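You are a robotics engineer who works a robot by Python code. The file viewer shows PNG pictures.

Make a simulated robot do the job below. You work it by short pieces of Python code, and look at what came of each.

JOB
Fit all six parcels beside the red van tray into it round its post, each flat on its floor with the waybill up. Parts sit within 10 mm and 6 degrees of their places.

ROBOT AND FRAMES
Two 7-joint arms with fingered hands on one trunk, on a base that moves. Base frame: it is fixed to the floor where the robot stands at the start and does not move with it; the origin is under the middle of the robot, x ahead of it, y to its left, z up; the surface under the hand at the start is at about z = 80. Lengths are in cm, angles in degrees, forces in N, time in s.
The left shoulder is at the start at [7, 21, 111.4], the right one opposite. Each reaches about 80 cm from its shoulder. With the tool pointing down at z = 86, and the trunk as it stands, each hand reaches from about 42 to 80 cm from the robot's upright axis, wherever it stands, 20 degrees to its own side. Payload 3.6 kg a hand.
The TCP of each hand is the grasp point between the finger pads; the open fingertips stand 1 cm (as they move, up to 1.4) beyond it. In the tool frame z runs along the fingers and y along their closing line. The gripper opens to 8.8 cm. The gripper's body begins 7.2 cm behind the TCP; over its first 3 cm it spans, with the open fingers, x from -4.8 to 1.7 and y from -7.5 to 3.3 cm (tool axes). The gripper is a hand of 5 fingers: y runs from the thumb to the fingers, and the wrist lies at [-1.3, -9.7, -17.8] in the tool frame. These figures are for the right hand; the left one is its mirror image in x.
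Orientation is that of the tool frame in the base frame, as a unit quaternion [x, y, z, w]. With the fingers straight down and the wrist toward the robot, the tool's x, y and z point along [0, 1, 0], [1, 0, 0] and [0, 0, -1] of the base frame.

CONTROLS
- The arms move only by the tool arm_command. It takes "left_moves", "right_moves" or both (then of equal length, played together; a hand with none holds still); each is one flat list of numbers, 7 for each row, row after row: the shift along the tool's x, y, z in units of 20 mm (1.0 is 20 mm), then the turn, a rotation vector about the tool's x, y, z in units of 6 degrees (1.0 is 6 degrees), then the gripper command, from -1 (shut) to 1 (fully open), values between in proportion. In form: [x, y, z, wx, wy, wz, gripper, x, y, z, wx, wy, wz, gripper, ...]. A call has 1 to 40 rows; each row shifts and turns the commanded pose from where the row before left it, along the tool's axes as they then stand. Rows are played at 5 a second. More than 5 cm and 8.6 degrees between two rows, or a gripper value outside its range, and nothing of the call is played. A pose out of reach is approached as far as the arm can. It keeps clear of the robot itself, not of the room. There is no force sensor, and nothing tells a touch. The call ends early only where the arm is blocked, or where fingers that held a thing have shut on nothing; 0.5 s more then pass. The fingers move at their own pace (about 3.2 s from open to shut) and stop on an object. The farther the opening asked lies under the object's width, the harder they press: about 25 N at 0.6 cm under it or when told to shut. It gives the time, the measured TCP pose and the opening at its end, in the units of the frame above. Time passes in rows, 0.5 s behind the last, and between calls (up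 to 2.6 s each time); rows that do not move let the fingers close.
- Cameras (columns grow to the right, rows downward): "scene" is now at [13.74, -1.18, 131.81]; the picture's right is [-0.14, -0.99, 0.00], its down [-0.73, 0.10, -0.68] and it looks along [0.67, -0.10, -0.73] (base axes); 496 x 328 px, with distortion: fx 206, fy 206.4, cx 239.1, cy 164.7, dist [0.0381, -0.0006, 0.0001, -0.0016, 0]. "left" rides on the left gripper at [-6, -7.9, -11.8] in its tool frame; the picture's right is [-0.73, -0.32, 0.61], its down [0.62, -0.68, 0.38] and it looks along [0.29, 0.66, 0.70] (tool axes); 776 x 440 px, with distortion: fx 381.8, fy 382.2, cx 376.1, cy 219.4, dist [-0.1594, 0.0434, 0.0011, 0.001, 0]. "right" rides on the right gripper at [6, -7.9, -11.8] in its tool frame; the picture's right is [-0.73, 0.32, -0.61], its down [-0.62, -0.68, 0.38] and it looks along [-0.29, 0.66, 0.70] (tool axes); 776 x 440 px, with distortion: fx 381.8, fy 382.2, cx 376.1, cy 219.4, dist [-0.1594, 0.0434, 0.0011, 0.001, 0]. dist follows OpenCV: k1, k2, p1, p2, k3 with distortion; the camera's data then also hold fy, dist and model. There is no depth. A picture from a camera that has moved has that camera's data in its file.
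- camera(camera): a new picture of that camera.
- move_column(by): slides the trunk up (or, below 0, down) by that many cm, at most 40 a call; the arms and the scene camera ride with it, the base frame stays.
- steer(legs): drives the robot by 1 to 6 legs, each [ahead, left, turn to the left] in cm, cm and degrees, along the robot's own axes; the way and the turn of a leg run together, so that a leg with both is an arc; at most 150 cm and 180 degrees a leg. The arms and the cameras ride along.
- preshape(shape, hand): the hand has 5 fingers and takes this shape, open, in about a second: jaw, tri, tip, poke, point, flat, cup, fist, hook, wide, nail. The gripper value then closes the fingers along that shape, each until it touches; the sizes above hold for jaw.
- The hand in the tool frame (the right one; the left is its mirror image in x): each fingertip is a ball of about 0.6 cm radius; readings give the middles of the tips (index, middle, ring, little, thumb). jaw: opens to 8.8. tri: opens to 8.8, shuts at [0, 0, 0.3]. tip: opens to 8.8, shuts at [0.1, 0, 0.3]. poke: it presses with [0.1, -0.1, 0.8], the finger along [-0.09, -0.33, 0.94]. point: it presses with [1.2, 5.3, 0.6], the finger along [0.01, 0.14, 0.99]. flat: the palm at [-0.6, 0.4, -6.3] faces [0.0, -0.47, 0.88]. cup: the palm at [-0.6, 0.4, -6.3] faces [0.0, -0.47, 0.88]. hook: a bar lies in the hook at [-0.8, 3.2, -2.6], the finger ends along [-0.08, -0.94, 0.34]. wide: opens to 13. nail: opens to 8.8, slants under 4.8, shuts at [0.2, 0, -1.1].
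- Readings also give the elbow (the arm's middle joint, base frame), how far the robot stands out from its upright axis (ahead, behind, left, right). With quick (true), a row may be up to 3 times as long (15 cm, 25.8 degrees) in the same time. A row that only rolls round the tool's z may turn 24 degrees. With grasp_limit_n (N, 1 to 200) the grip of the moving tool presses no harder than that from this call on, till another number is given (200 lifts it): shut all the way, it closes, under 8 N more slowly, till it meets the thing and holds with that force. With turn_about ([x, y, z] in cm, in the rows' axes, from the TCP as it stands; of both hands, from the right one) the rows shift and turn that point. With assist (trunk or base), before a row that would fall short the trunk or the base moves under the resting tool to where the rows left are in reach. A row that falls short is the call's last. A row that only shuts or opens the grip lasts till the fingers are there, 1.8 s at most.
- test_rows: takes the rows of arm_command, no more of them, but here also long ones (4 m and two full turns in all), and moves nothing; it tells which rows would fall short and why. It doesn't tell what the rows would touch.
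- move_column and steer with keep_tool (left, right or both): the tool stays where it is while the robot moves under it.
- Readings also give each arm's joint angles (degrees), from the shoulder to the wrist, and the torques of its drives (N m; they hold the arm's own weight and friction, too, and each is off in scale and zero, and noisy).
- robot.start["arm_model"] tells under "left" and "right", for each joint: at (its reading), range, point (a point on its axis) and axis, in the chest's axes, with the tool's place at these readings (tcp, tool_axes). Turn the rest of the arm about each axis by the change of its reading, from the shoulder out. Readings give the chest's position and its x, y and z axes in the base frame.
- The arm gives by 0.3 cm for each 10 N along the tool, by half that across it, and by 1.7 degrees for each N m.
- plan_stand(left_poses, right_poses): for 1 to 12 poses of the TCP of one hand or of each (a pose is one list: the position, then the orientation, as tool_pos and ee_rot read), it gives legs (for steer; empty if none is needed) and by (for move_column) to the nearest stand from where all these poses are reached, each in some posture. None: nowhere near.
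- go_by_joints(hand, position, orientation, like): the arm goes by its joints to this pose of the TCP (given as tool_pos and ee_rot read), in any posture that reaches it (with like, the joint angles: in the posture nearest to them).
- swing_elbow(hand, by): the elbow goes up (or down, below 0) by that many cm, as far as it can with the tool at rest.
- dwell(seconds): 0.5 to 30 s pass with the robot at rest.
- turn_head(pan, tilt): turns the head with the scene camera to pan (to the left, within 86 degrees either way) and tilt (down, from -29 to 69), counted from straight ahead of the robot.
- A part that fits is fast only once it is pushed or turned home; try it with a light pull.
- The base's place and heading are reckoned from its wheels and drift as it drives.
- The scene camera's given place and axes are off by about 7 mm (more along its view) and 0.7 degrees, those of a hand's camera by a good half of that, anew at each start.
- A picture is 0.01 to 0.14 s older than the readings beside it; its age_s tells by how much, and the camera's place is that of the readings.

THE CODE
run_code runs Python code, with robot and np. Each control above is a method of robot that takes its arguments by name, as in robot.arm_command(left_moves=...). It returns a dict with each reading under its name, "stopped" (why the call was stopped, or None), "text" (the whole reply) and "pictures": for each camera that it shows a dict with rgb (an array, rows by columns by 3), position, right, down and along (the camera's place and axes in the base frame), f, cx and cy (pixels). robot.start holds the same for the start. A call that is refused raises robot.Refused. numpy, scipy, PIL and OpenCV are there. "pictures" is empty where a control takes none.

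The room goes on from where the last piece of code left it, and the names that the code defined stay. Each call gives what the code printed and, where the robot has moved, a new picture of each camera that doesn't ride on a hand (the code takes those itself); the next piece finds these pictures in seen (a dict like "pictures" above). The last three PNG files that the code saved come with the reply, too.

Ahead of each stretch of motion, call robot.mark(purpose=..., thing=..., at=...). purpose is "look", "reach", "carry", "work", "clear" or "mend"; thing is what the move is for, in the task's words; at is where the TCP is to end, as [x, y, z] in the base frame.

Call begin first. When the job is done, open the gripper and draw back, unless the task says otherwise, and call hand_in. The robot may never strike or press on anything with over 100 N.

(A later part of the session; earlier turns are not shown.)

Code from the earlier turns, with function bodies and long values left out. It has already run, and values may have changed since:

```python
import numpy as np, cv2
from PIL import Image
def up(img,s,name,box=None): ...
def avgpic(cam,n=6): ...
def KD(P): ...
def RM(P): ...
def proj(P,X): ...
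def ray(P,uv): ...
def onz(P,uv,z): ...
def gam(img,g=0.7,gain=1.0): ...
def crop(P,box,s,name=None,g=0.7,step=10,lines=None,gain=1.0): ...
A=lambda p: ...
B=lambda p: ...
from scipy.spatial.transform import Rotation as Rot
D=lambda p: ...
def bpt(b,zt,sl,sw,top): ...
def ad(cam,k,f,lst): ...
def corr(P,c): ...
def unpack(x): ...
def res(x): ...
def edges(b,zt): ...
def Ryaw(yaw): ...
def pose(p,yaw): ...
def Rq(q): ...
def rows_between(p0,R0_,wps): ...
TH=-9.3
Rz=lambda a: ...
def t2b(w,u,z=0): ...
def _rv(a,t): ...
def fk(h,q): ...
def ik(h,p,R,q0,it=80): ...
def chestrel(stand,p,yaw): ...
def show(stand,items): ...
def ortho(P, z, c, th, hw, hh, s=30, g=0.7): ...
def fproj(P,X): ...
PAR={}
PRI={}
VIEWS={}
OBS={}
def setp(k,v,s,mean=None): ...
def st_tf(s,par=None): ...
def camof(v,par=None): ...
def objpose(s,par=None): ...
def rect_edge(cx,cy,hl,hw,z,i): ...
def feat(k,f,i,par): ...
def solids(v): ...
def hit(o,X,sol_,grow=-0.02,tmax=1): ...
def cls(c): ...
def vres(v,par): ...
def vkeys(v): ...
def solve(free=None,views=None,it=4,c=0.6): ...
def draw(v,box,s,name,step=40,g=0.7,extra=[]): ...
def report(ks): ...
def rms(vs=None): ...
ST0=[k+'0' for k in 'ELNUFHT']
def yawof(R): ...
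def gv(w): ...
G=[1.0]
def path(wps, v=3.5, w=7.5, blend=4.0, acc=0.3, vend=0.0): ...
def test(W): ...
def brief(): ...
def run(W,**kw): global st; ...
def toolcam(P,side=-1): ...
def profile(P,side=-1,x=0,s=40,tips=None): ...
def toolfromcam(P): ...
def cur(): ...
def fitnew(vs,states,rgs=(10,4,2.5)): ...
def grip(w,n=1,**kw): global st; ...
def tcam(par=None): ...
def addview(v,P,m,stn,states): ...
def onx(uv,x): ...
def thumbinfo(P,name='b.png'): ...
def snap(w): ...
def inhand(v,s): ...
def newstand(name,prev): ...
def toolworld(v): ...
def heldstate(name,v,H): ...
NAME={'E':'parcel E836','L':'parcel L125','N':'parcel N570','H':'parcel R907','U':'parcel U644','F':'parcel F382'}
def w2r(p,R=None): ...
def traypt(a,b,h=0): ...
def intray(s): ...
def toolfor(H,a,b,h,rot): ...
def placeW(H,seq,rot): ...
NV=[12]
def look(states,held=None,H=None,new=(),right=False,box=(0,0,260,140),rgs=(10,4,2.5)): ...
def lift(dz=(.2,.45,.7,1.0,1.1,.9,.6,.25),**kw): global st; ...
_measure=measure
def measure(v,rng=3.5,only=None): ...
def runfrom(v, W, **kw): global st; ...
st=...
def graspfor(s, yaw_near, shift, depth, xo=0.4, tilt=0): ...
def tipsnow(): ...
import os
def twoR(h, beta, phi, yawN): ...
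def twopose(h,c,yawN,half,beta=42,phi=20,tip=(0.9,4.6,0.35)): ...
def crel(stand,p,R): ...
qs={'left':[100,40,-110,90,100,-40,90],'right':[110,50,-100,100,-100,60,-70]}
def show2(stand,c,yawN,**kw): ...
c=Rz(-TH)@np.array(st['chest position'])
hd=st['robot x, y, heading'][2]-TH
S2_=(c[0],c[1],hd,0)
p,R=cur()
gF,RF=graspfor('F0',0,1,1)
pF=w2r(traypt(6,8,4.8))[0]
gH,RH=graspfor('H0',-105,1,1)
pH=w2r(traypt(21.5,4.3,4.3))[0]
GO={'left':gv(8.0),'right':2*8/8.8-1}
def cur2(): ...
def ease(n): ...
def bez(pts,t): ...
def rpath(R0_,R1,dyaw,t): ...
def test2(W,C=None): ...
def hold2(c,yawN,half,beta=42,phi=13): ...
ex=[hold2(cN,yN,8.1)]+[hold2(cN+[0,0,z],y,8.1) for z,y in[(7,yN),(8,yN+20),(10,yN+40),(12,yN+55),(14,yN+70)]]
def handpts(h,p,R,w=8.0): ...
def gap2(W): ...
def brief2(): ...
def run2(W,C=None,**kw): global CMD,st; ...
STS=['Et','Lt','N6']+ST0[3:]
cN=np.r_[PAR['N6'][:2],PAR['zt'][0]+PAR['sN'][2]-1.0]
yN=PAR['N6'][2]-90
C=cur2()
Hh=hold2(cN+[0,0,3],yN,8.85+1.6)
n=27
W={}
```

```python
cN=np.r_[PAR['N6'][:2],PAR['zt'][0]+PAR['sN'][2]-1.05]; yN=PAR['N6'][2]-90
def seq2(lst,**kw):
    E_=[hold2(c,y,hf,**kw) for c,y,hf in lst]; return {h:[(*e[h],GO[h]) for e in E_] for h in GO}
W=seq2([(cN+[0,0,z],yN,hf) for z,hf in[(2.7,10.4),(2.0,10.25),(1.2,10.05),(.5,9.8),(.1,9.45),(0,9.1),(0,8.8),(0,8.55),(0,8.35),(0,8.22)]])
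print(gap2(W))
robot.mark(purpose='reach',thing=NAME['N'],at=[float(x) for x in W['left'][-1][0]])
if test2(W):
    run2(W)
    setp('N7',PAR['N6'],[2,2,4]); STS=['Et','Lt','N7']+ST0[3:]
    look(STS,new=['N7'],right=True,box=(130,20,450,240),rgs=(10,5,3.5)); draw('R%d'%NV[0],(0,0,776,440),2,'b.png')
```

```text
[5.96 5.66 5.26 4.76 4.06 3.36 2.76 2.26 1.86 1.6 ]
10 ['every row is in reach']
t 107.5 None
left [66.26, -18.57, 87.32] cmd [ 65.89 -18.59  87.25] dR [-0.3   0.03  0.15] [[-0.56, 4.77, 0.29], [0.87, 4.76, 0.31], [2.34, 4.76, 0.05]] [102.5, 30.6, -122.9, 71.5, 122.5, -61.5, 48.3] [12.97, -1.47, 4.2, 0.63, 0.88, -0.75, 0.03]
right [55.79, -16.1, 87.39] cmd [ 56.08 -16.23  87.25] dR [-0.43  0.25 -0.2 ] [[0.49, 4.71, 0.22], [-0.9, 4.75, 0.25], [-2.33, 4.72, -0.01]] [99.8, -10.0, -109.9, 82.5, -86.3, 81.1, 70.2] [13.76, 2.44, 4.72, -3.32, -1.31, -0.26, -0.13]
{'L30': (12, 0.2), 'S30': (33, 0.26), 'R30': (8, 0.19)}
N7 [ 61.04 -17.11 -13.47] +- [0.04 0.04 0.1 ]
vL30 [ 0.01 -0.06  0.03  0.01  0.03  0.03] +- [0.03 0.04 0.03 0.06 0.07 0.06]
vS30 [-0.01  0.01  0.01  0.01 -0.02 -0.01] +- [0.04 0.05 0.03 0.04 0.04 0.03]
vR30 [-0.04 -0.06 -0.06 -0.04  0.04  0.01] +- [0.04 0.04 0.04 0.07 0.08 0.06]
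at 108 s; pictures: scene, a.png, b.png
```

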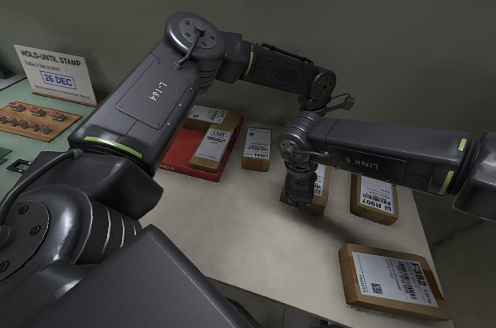

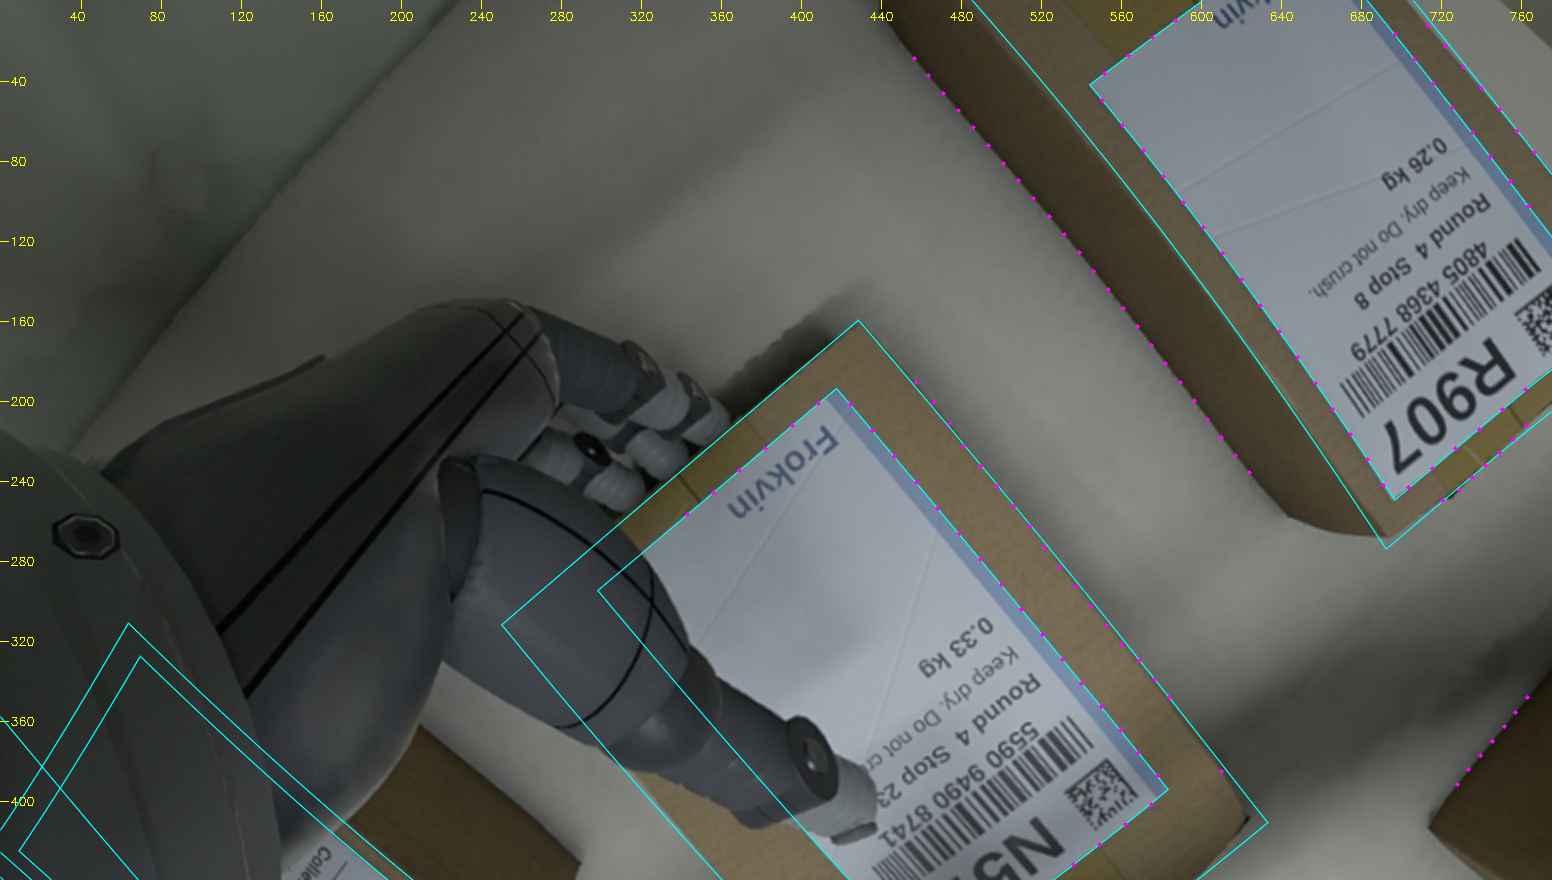

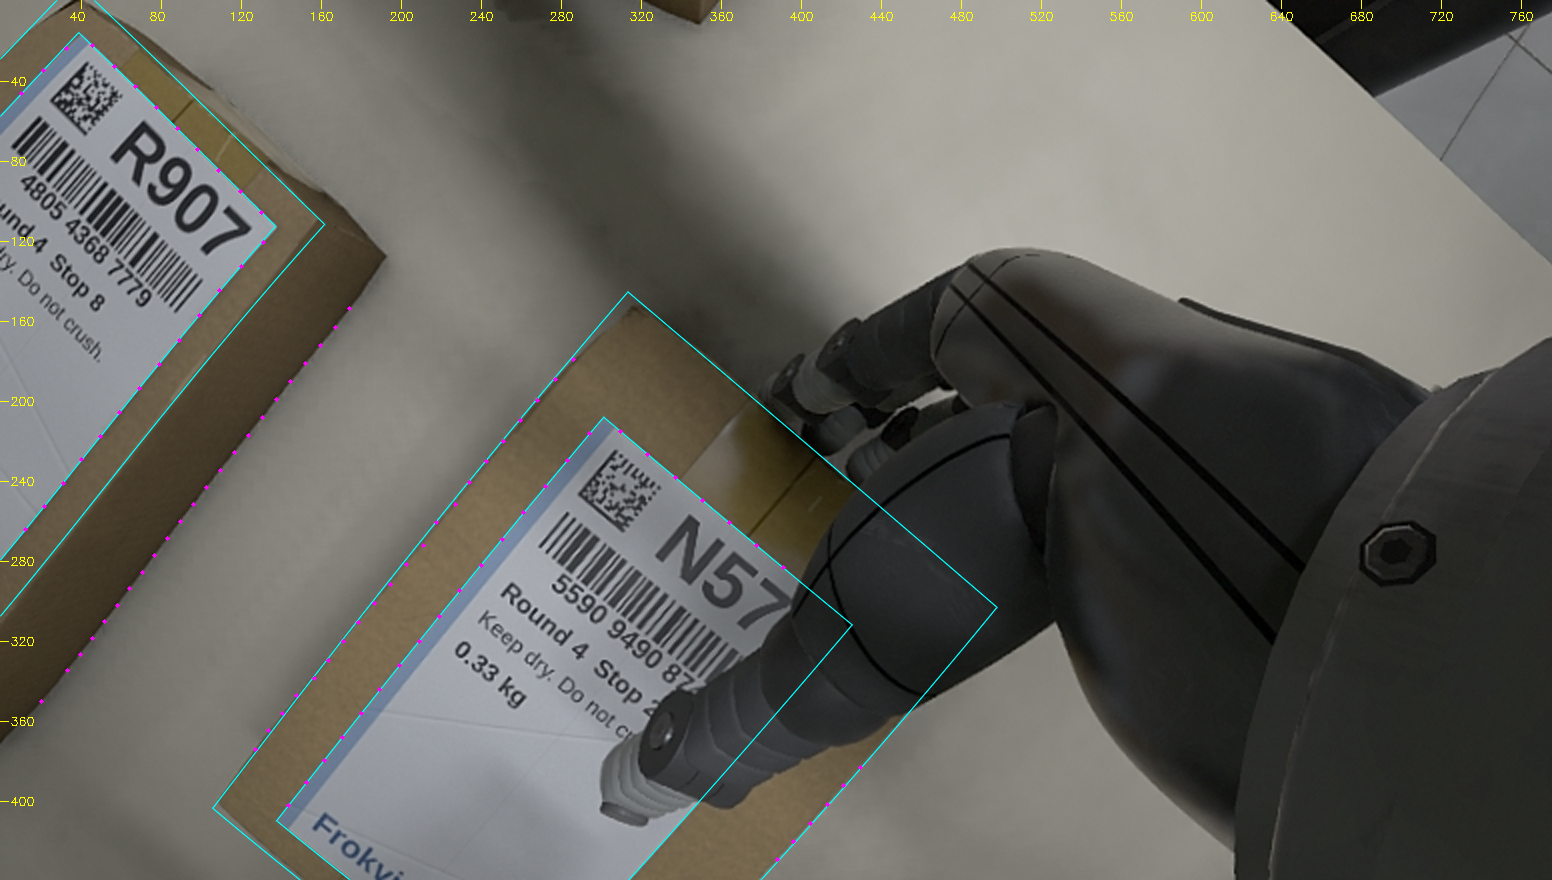

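```python
HN=inhand('L30','N7'); HF_=8.0
W=seq2([(cN+[0,0,z],yN,hf) for z,hf in[(0,8.1),(0.05,HF_),(.3,HF_),(.7,HF_),(1.2,HF_),(1.7,HF_),(2,HF_)]])
robot.mark(purpose='carry',thing=NAME['N'],at=[float(x) for x in hold2(traypt(8.6,22,5.8),TH,HF_)['left'][0]])
def look2(states,held,H,box=(130,20,450,240)):
    H=look(states,held,H,right=True,box=box,rgs=(12,6,3.5)); draw('R%d'%NV[0],(0,0,776,440),2,'c.png'); return H
if test2(W):
    run2(W)
    HN=look2(['Et','Lt','Nh3']+ST0[3:],'Nh3',HN); os.remove('b.png')
```

```text
top centre in tool [ 0.62 -2.45  5.3 ] long axis [ 0.    0.75 -0.66] up [-0.23 -0.65 -0.73]
7 ['every row is in reach']
t 109.6 None
left [66.31, -18.42, 89.3] cmd [ 65.69 -18.54  89.25] dR [-0.94 -0.03 -0.04] [[-0.48, 4.61, 0.33], [1.08, 4.69, 0.26], [2.26, 4.6, 0.09]] [104.8, 31.4, -122.4, 72.8, 122.3, -63.1, 49.5] [12.54, -3.93, 5.26, 3.65, 2.27, -1.68, -0.03]
right [55.81, -15.91, 89.25] cmd [ 56.31 -16.28  89.25] dR [-0.78  0.25 -0.26] [[0.47, 4.6, 0.27], [-0.95, 4.62, 0.4], [-2.26, 4.48, -0.02]] [103.0, -10.2, -109.7, 82.6, -82.8, 81.4, 69.3] [16.98, 4.17, 5.84, -5.54, -2.82, -0.96, -0.18]
{'L31': (11, 0.29), 'S31': (37, 0.3), 'R31': (9, 0.26)}
Nh3 [ 60.99 -17.04 -13.14  81.79  -1.64   1.81] +- [0.05 0.07 0.18 0.06 0.7  0.27]
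vL31 [-0.12 -0.06 -0.02  0.01  0.06 -0.  ] +- [0.03 0.04 0.03 0.07 0.07 0.06]
vS31 [-0.    0.01  0.02  0.01 -0.01 -0.01] +- [0.04 0.05 0.02 0.04 0.04 0.03]
vR31 [ 0.05 -0.04  0.01 -0.02 -0.06  0.02] +- [0.04 0.04 0.04 0.07 0.07 0.06]
top centre in tool [ 0.81 -2.29  5.47] long axis [ 0.01  0.77 -0.63] up [-0.2  -0.62 -0.76]
at 110 s; pictures: scene, a.png, c.png
```

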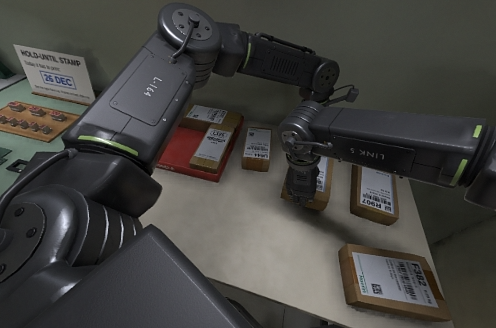

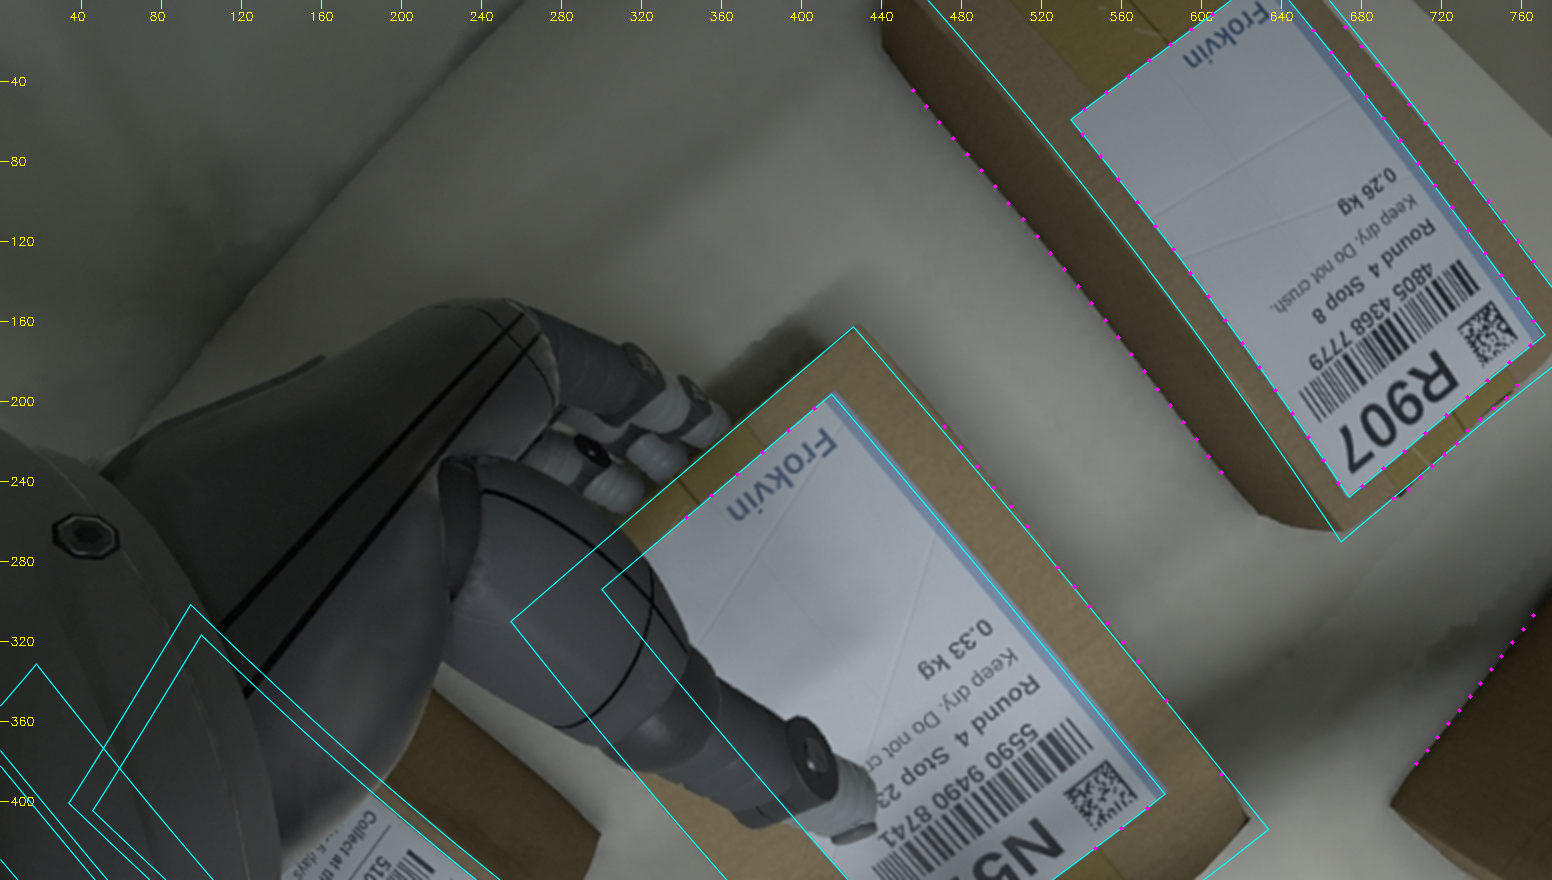

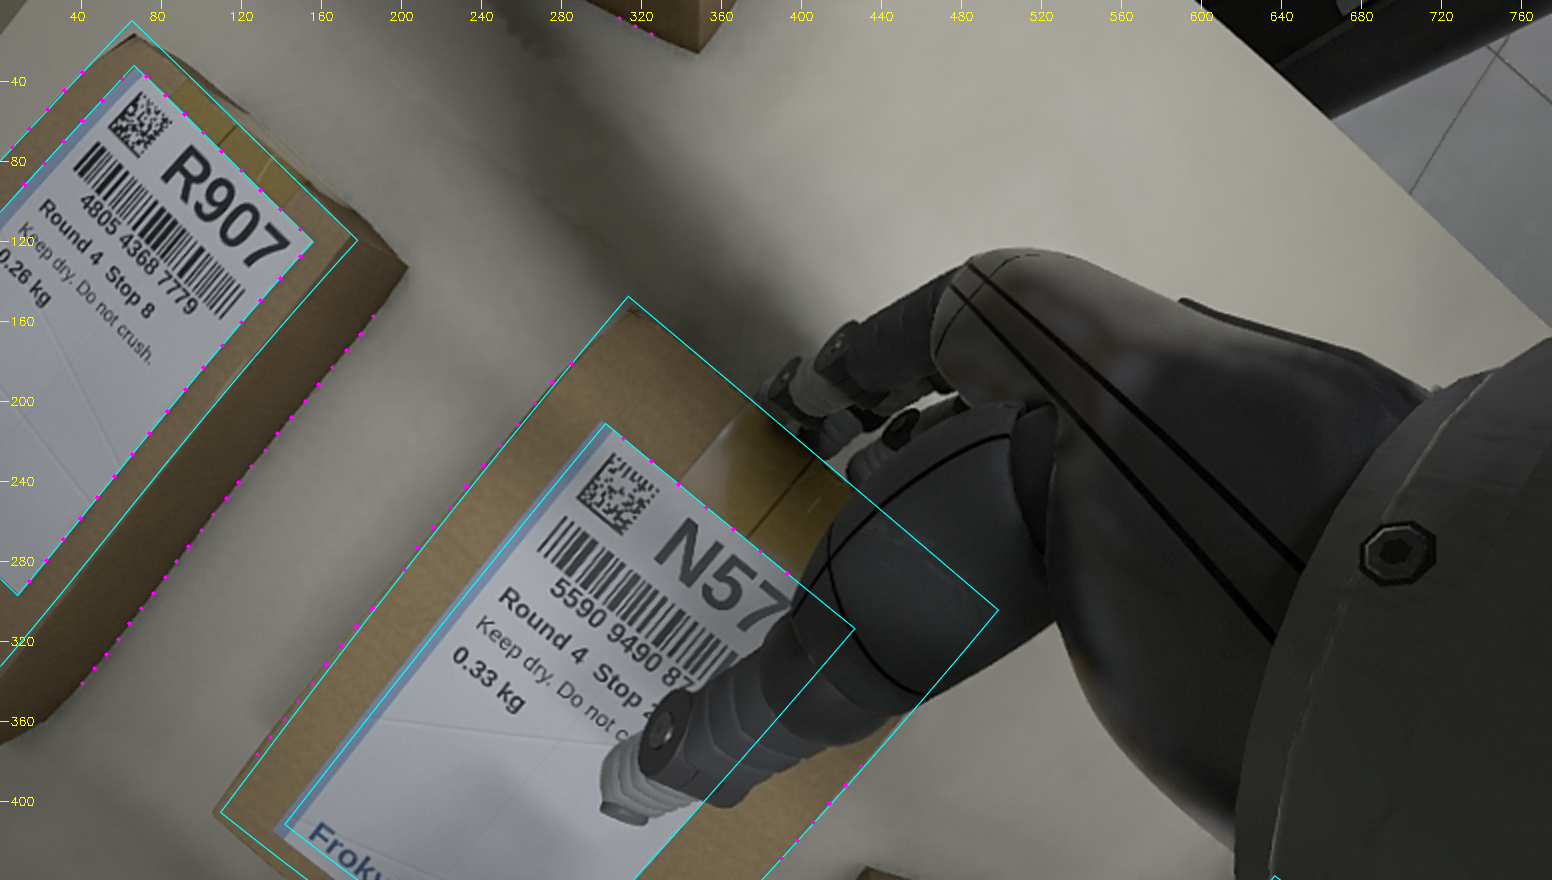

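```python
import inspect
def _blue(v):
    P=VIEWS[v]['P']
    if 'rgb0' not in P: P['rgb0']=P['rgb']
    return P
def measure(v,rng=3.5,only=None):
    only=only or ['lab','top','bot','ibot','ptop','pbot','pver']
    _measure(v,rng,only); keep=[o for o in OBS[v] if not(o[0][0] in 'NH' and o[1]=='lab' and o[2]==3)]
    # the waybills of N and H have a blue stripe on one edge: find that edge in a picture where blue counts as bright
    P=VIEWS[v]['P']; im=P['rgb']; b=im[...,2:3]; P['rgb']=np.maximum(im,b); sts=VIEWS[v]['states']
    _measure(v,rng,['lab']); P['rgb']=im
    OBS[v]=keep+[o[:6]+(o[6]*1.5,) for o in OBS[v] if o[0][0] in 'NH' and o[2]==3]
heldstate('Nh3','L31',inhand('L30','N7'))
for v in VIEWS: measure(v,2.2 if VIEWS[v]['m']=='scene' else 4.5)
fitnew(['L31','S31','R31'],['Nh3'],(5,3.5)); HN=inhand('L31','Nh3'); report(['sN','sH','zt','sT','T0']); intray('Et'); intray('Lt')
ims=[crop(VIEWS[v]['P'],b,5,None,g=.5,step=10) for v,b in[('S0',(90,268,330,328)),('S1',(120,190,360,250)),('S4',(100,190,340,250))]]
Image.fromarray(np.vstack(ims)).save('a.png')
crop(VIEWS['S19']['P'],(180,268,420,328),5,'b.png',g=.45)
```

```text
top centre in tool [ 0.6  -2.46  5.26] long axis [ 0.    0.75 -0.66] up [-0.23 -0.65 -0.73]
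{'L31': (12, 0.2), 'S31': (37, 0.27), 'R31': (10, 0.2)}
Nh3 [ 60.97 -17.1  -13.21  81.83  -1.07   1.7 ] +- [0.05 0.06 0.12 0.06 0.55 0.26]
top centre in tool [ 0.7  -2.3   5.46] long axis [ 0.01  0.77 -0.63] up [-0.21 -0.62 -0.76]
sN [16.46 11.58  4.85  0.83 -0.54] +- [0.04 0.03 0.02 0.02 0.01]
sH [20.43  9.52  4.64 -2.85  0.04] +- [0.03 0.02 0.02 0.02 0.01]
zt [80.1] +- [0.04]
sT [41.5  28.62  3.82  0.41  0.5   6.44  1.08  5.56  6.17] +- [0.05 0.05 0.03 0.03 0.02 0.02 0.03 0.02 0.03]
T0 [76.12 26.52 80.63] +- [0.05 0.05 0.07]
Et centre a,b,h 29.23 23.19 0.00 yaw -0.08 a [17.51 17.53 40.94 40.95] b [18.97 19.   27.39 27.42] h [0. 0. 0. 0.]
Lt centre a,b,h 36.53 9.50 0.00 yaw -89.12 a [32.17 32.45 40.61 40.89] b [ 0.26  0.39 18.62 18.75] h [0. 0. 0. 0.]
at 110 s; pictures: a.png, b.png
```

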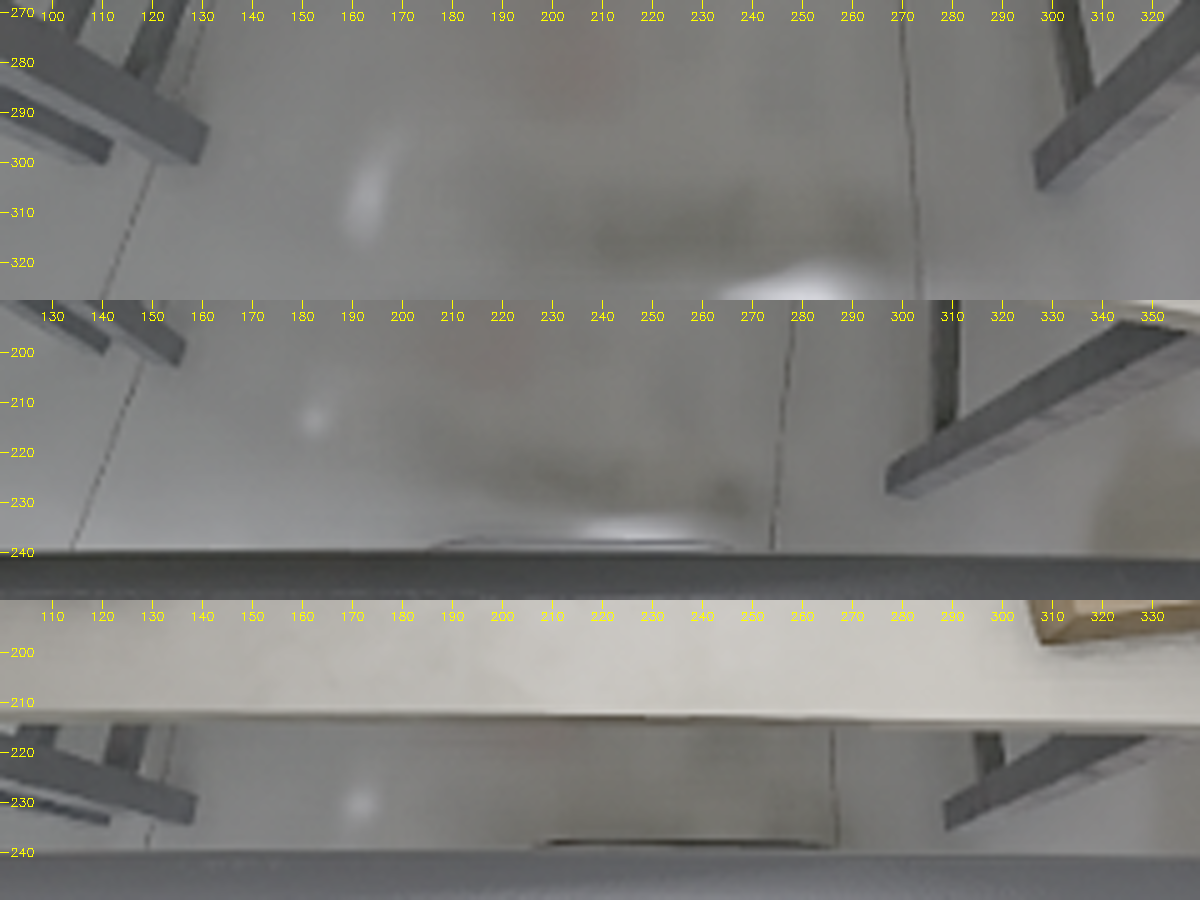

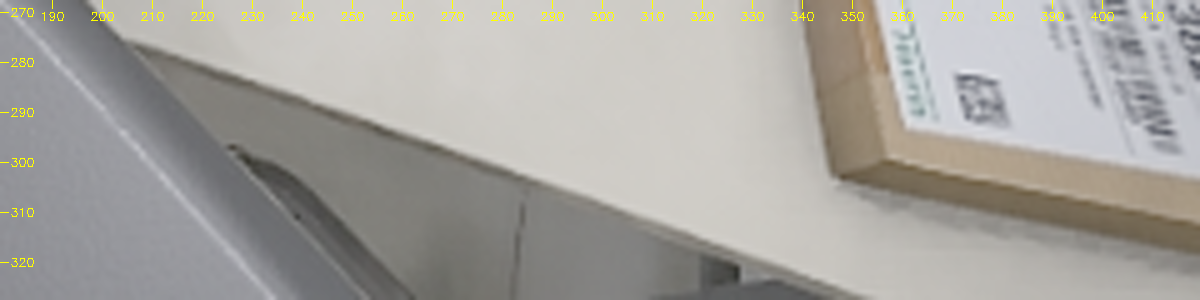

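```python
tb=lambda X:np.array(X)@Rz(TH)
print('leg',tb(onz(camof('S0'),[(129,300.5),(111,300.5),(297.5,305.5)],0)),tb(onz(camof('S1'),[(155,203),(140.5,200.5),(297,228)],0)),tb(onz(camof('S4'),[(138,234.3),(121,234.3),(289,235.5)],0)))
for z in(0,15,30,45,60,80):
    a=onz(camof('S1'),[(235,237),(212,237.5)],z)
    b=(onz(camof('S19'),[(240,302),(261,327),(232,298.5)],z)-np.r_[10.9,.7,0])@Rz(-33.5)
    print(z,a[:,:2].ravel(),b[:,:2].ravel())
for sd_ in[(11,50,0,0),(11,50,0,4),(12,50,0,4),(12,46,4,4),(13,40,10,4)]:
    show2(sd_,traypt(8.6,22,6),TH,phi=13);show2(sd_,traypt(8.6,22,11),TH,phi=13)
```

```text
leg [[ 35.71  57.39   0.  ]
 [ 35.67  66.67   0.  ]
 [ 35.43 -31.7    0.  ]] [[ 35.73  57.59   0.  ]
 [ 35.78  66.96   0.  ]
 [ 35.57 -31.51   0.  ]] [[ 35.86  57.47   0.  ]
 [ 35.91  67.18   0.  ]
 [ 35.55 -31.6    0.  ]]
0 [24.55  0.54 24.21 14.11] [24.84 13.33 23.88 -1.07 23.26 17.57]
15 [23.11  0.44 22.81 12.42] [23.41 12.44 22.56 -0.32 22.01 16.19]
30 [21.67  0.33 21.41 10.74] [21.98 11.54 21.23  0.43 20.75 14.81]
45 [20.23  0.22 20.01  9.05] [20.54 10.65 19.91  1.18 19.5  13.43]
60 [18.79  0.11 18.61  7.36] [19.11  9.75 18.58  1.94 18.25 12.05]
80 [16.87 -0.04 16.74  5.11] [17.19  8.56 16.82  2.94 16.58 10.21]
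(11, 50, 0, 0) {'phi': 13}  | [  97   12 -113   50  106  -64  125] e0.0 m17 el[37 25  3] | [  97   11 -115   50  -73   64  -54] e0.0 m17 el[ 37 -24   3]
(11, 50, 0, 0) {'phi': 13}  | [ 103   12 -116   50  112  -68  124] e0.0 m13 el[37 25  6] | [ 103   10 -117   50  -67   67  -56] e0.0 m14 el[ 37 -24   6]
(11, 50, 0, 4) {'phi': 13}  | [  92   12 -111   49  102  -62  125] e0.0 m19 el[37 25  0] | [  92   10 -112   48  -77   62  -54] e0.0 m19 el[ 37 -24   0]
(11, 50, 0, 4) {'phi': 13}  | [  98   12 -114   51  107  -65  125] e0.0 m16 el[37 25  3] | [  99   11 -115   50  -71   65  -55] e0.0 m16 el[ 37 -24   3]
(12, 50, 0, 4) {'phi': 13}  | [  93   14 -112   54  101  -61  129] e0.0 m20 el[37 26  1] | [  93   13 -113   53  -78   61  -51] e0.0 m20 el[ 37 -25   1]
(12, 50, 0, 4) {'phi': 13}  | [ 100   14 -115   56  107  -64  128] e0.0 m17 el[37 26  4] | [ 100   13 -116   55  -72   64  -52] e0.0 m17 el[ 37 -25   4]
(12, 46, 4, 4) {'phi': 13}  | [  92   12 -111   49  102  -62  122] e0.0 m19 el[37 25  0] | [  94   14 -114   56  -79   61  -45] e0.0 m20 el[ 37 -26   1]
(12, 46, 4, 4) {'phi': 13}  | [  98   12 -114   51  108  -65  122] e0.0 m16 el[37 25  3] | [ 101   14 -116   58  -74   63  -46] e0.0 m18 el[ 37 -26   4]
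(13, 40, 10, 4) {'phi': 13}  | [  90    9 -109   43  104  -63  112] e0.0 m18 el[37 23 -1] | [  96   17 -115   63  -82   60  -35] e0.0 m21 el[ 37 -27   2]
(13, 40, 10, 4) {'phi': 13}  | [  97    9 -112   46  109  -66  113] e0.0 m15 el[37 23  3] | [ 102   17 -117   64  -76   63  -36] e0.0 m18 el[ 36 -27   5]
at 110 s; pictures: none, as the robot has not moved
```

```python
hdg=st['robot x, y, heading'][2]; ch=np.array(st['chest position'])
c1=np.r_[(ch+Rz(hdg)@[55,6,0])[:2],cN[2]+14]; c0=cN+[0,0,2]; print(c0,c1,hdg-yN)
n=26; lst=[]
for t in ease(n):
    s=np.clip((t-.06)/.94,0,1); lst.append((bez([c0,c0+[0,0,9],c1],t),yN+(hdg-yN)*s**1.25,HF_))
W=seq2(lst); print([np.abs(np.linalg.norm(np.array(rows_between(*CMD[h],W[h])).reshape(-1,7)[:,3:6],axis=1)).max()*6 for h in W])
HN=inhand('L30','N7')
_held=heldstate
def heldstate(name,v,H):
    _held(name,v,H)
    if TWO[0]: PRI[name][1][4:6]=.35
TWO=[True]
if test2(W,CMD):
    run2(W)
    H_=look2(['Et','Lt','Nh4']+ST0[3:],'Nh4',HN); os.remove('b.png')
```

```text
[ 61.   -17.13  85.83] [ 60.6  -24.7   97.83] 69.94946350761582
[np.float64(3.9865318853898337), np.float64(3.9865318853898337)]
top centre in tool [ 0.62 -2.45  5.26] long axis [ 0.    0.75 -0.66] up [-0.23 -0.65 -0.73]
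26 ['every row is in reach']
t 115.4 None
left [63.88, -20.36, 101.38] cmd [ 63.4  -20.92 101.25] dR [-1.06 -0.29  0.17] [[-0.54, 4.48, 0.36], [0.88, 4.47, 0.3], [2.26, 4.6, 0.09]] [128.4, 33.5, -127.0, 97.6, 111.8, -63.1, 142.2] [12.75, -6.42, 9.81, -0.67, 1.53, 2.51, -0.07]
right [57.78, -29.25, 101.25] cmd [ 58.06 -28.96 101.25] dR [-0.86 -0.13  0.1 ] [[0.53, 4.71, 0.24], [-0.92, 4.66, 0.28], [-2.25, 4.68, -0.01]] [118.0, 18.2, -112.2, 88.9, -73.0, 69.6, -25.0] [14.32, -3.52, 10.08, -1.91, 0.82, -3.07, -0.2]
{'L32': (23, 0.33), 'S32': (49, 0.22), 'R32': (9, 0.23)}
Nh4 [ 60.58 -24.73  55.68  94.06  -0.15  -0.64] +- [0.05 0.04 0.11 0.04 0.23 0.21]
vL32 [ 0.06  0.02 -0.06  0.04  0.01 -0.02] +- [0.03 0.04 0.03 0.05 0.04 0.04]
vS32 [-0.    0.02  0.01 -0.   -0.01  0.01] +- [0.04 0.04 0.02 0.04 0.04 0.03]
vR32 [ 0.01 -0.05 -0.01 -0.02 -0.05 -0.05] +- [0.04 0.04 0.05 0.07 0.07 0.07]
top centre in tool [ 0.8  -2.67  5.35] long axis [-0.02  0.75 -0.66] up [-0.23 -0.65 -0.73]
at 116 s; pictures: scene, a.png, c.png
```

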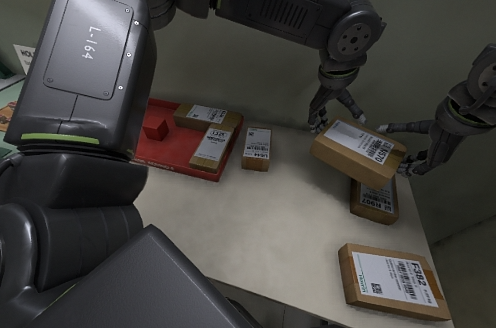

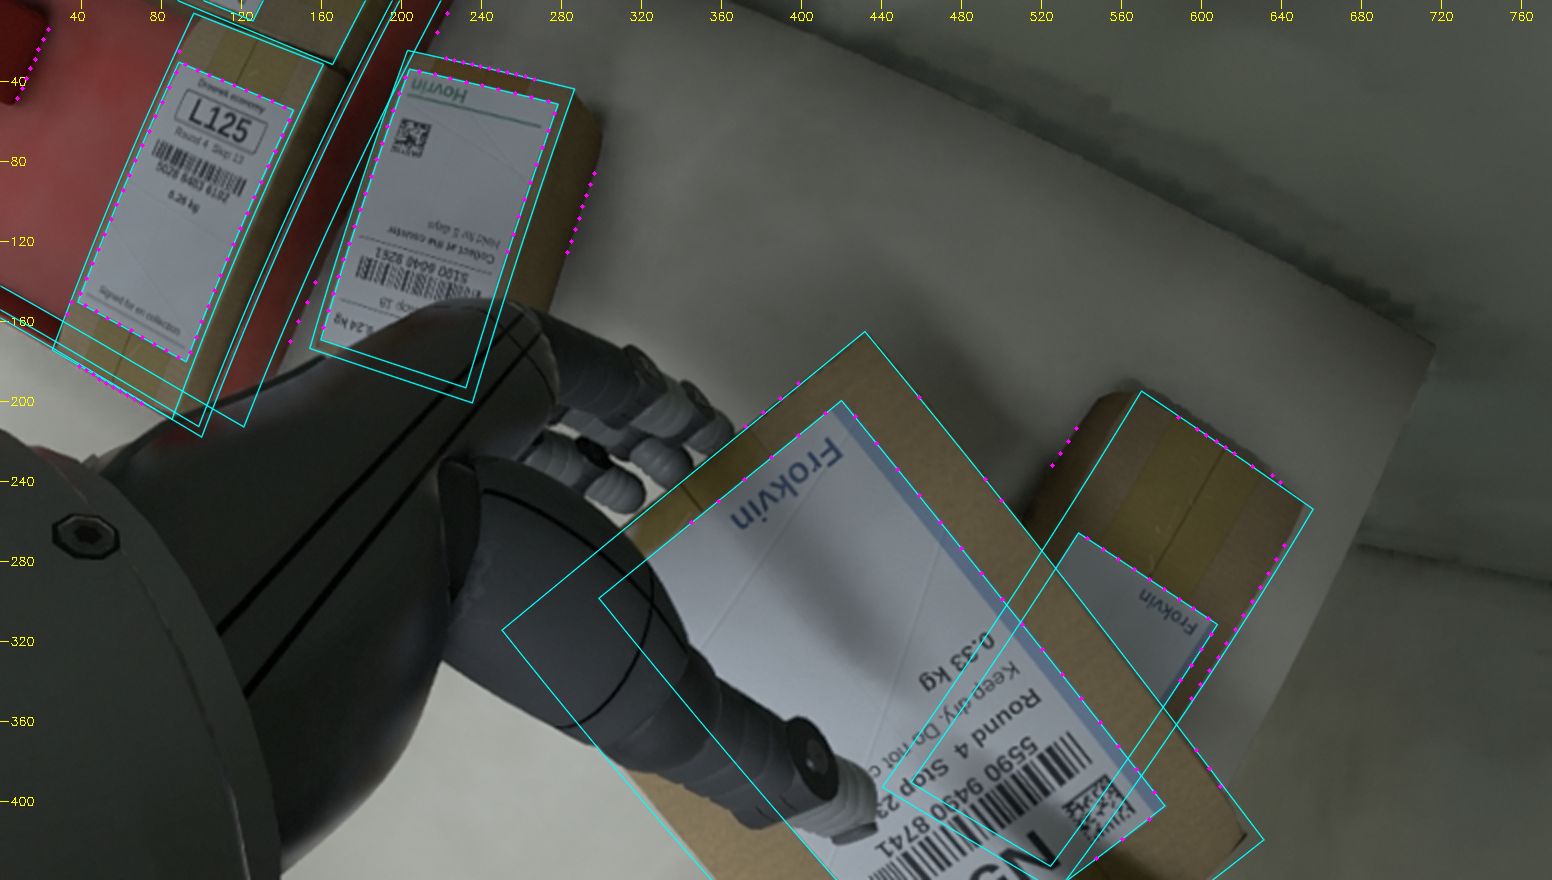

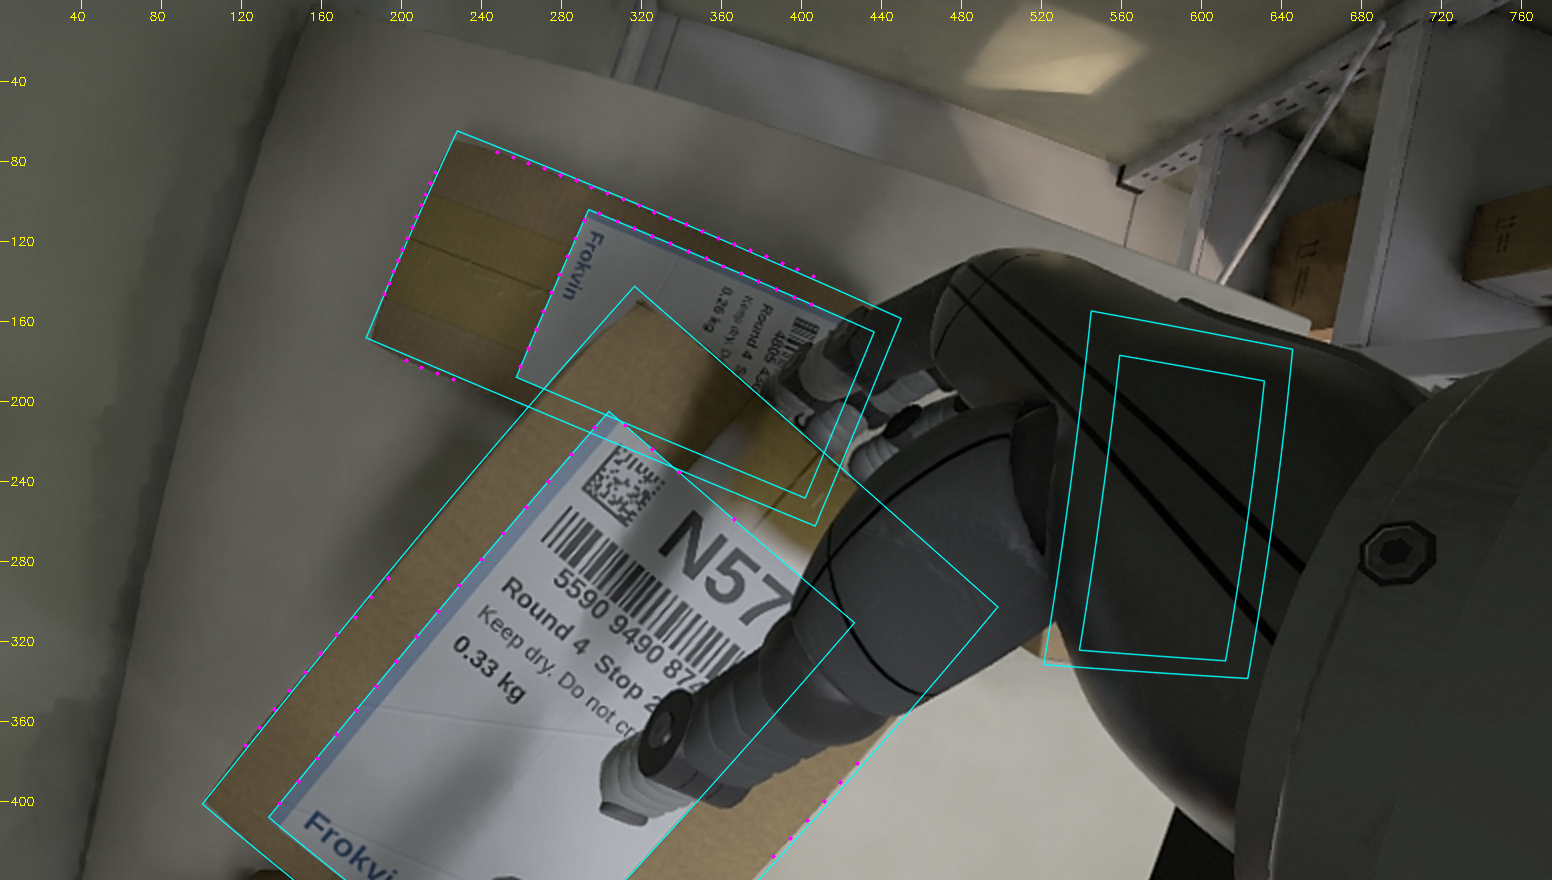

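```python
print('shelf foot',tb(onz(camof('R32'),[(565,93),(560,82)],0)))
def chestT(): return np.array(st['chest position']),Rz(np.degrees(np.arctan2(st['chest axes'][0][1],st['chest axes'][0][0])))
def drive(legs):
    global st,CMD
    o0,R0_=chestT(); st=robot.steer(legs=legs); o1,R1_=chestT(); dR=R1_@R0_.T
    CMD={h:(o1+dR@(p-o0),dR@R) for h,(p,R) in CMD.items()}; brief2(); print(tb(o1),st['robot x, y, heading'],st['stands out'])
robot.mark(purpose='carry',thing=NAME['N'],at=[float(x) for x in hold2(traypt(8.6,22,5.8),TH,HF_)['left'][0]])
HN=H_
drive([[-3.2,9.1,24.2],[0,38,0]])
st=robot.turn_head(pan=-8,tilt=50)
newstand('st3','st2'); STN='st3'
NV[0]+=1; n=NV[0]; STS=['Et','Lt','Nh5']+ST0[3:]
for v,m,k in(('L','left',3),('S','scene',6),('R','right',3)): addview(v+str(n),avgpic(m,k),m,STN,STS)
heldstate('Nh5','L%d'%n,HN)
draw('L%d'%n,(0,0,776,440),2,'a.png');draw('S%d'%n,(100,40,496,260),4,'b.png');draw('R%d'%n,(0,0,776,440),2,'c.png')
```

```text
shelf foot [[  5.01 -80.33   0.  ]
 [  7.67 -83.39   0.  ]]
t 135.0 None
left [74.66, 50.55, 101.37] cmd [ 74.44  49.93 101.36] dR [-0.95 -0.09  0.12] [[-0.55, 4.58, 0.24], [0.95, 4.63, 0.24], [2.29, 4.64, 0.04]] [128.4, 33.4, -127.0, 97.6, 111.8, -63.1, 142.2] [12.95, -6.08, 10.26, -0.81, 1.55, 2.82, -0.08]
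right [72.69, 39.92, 101.39] cmd [ 72.85  40.41 101.36] dR [-0.88  0.1   0.07] [[0.49, 4.61, 0.3], [-0.83, 4.55, 0.29], [-2.29, 4.57, 0.03]] [118.1, 18.3, -112.2, 88.9, -73.1, 69.6, -24.9] [14.53, -4.7, 10.37, -1.51, 1.02, -3.18, -0.2]
[ 10.16  50.63 111.54] [17.85, 48.54, -9.5] [59.5, 26.7, 43.9, 35.1]
at 137 s; pictures: scene, a.png, b.png, c.png
```

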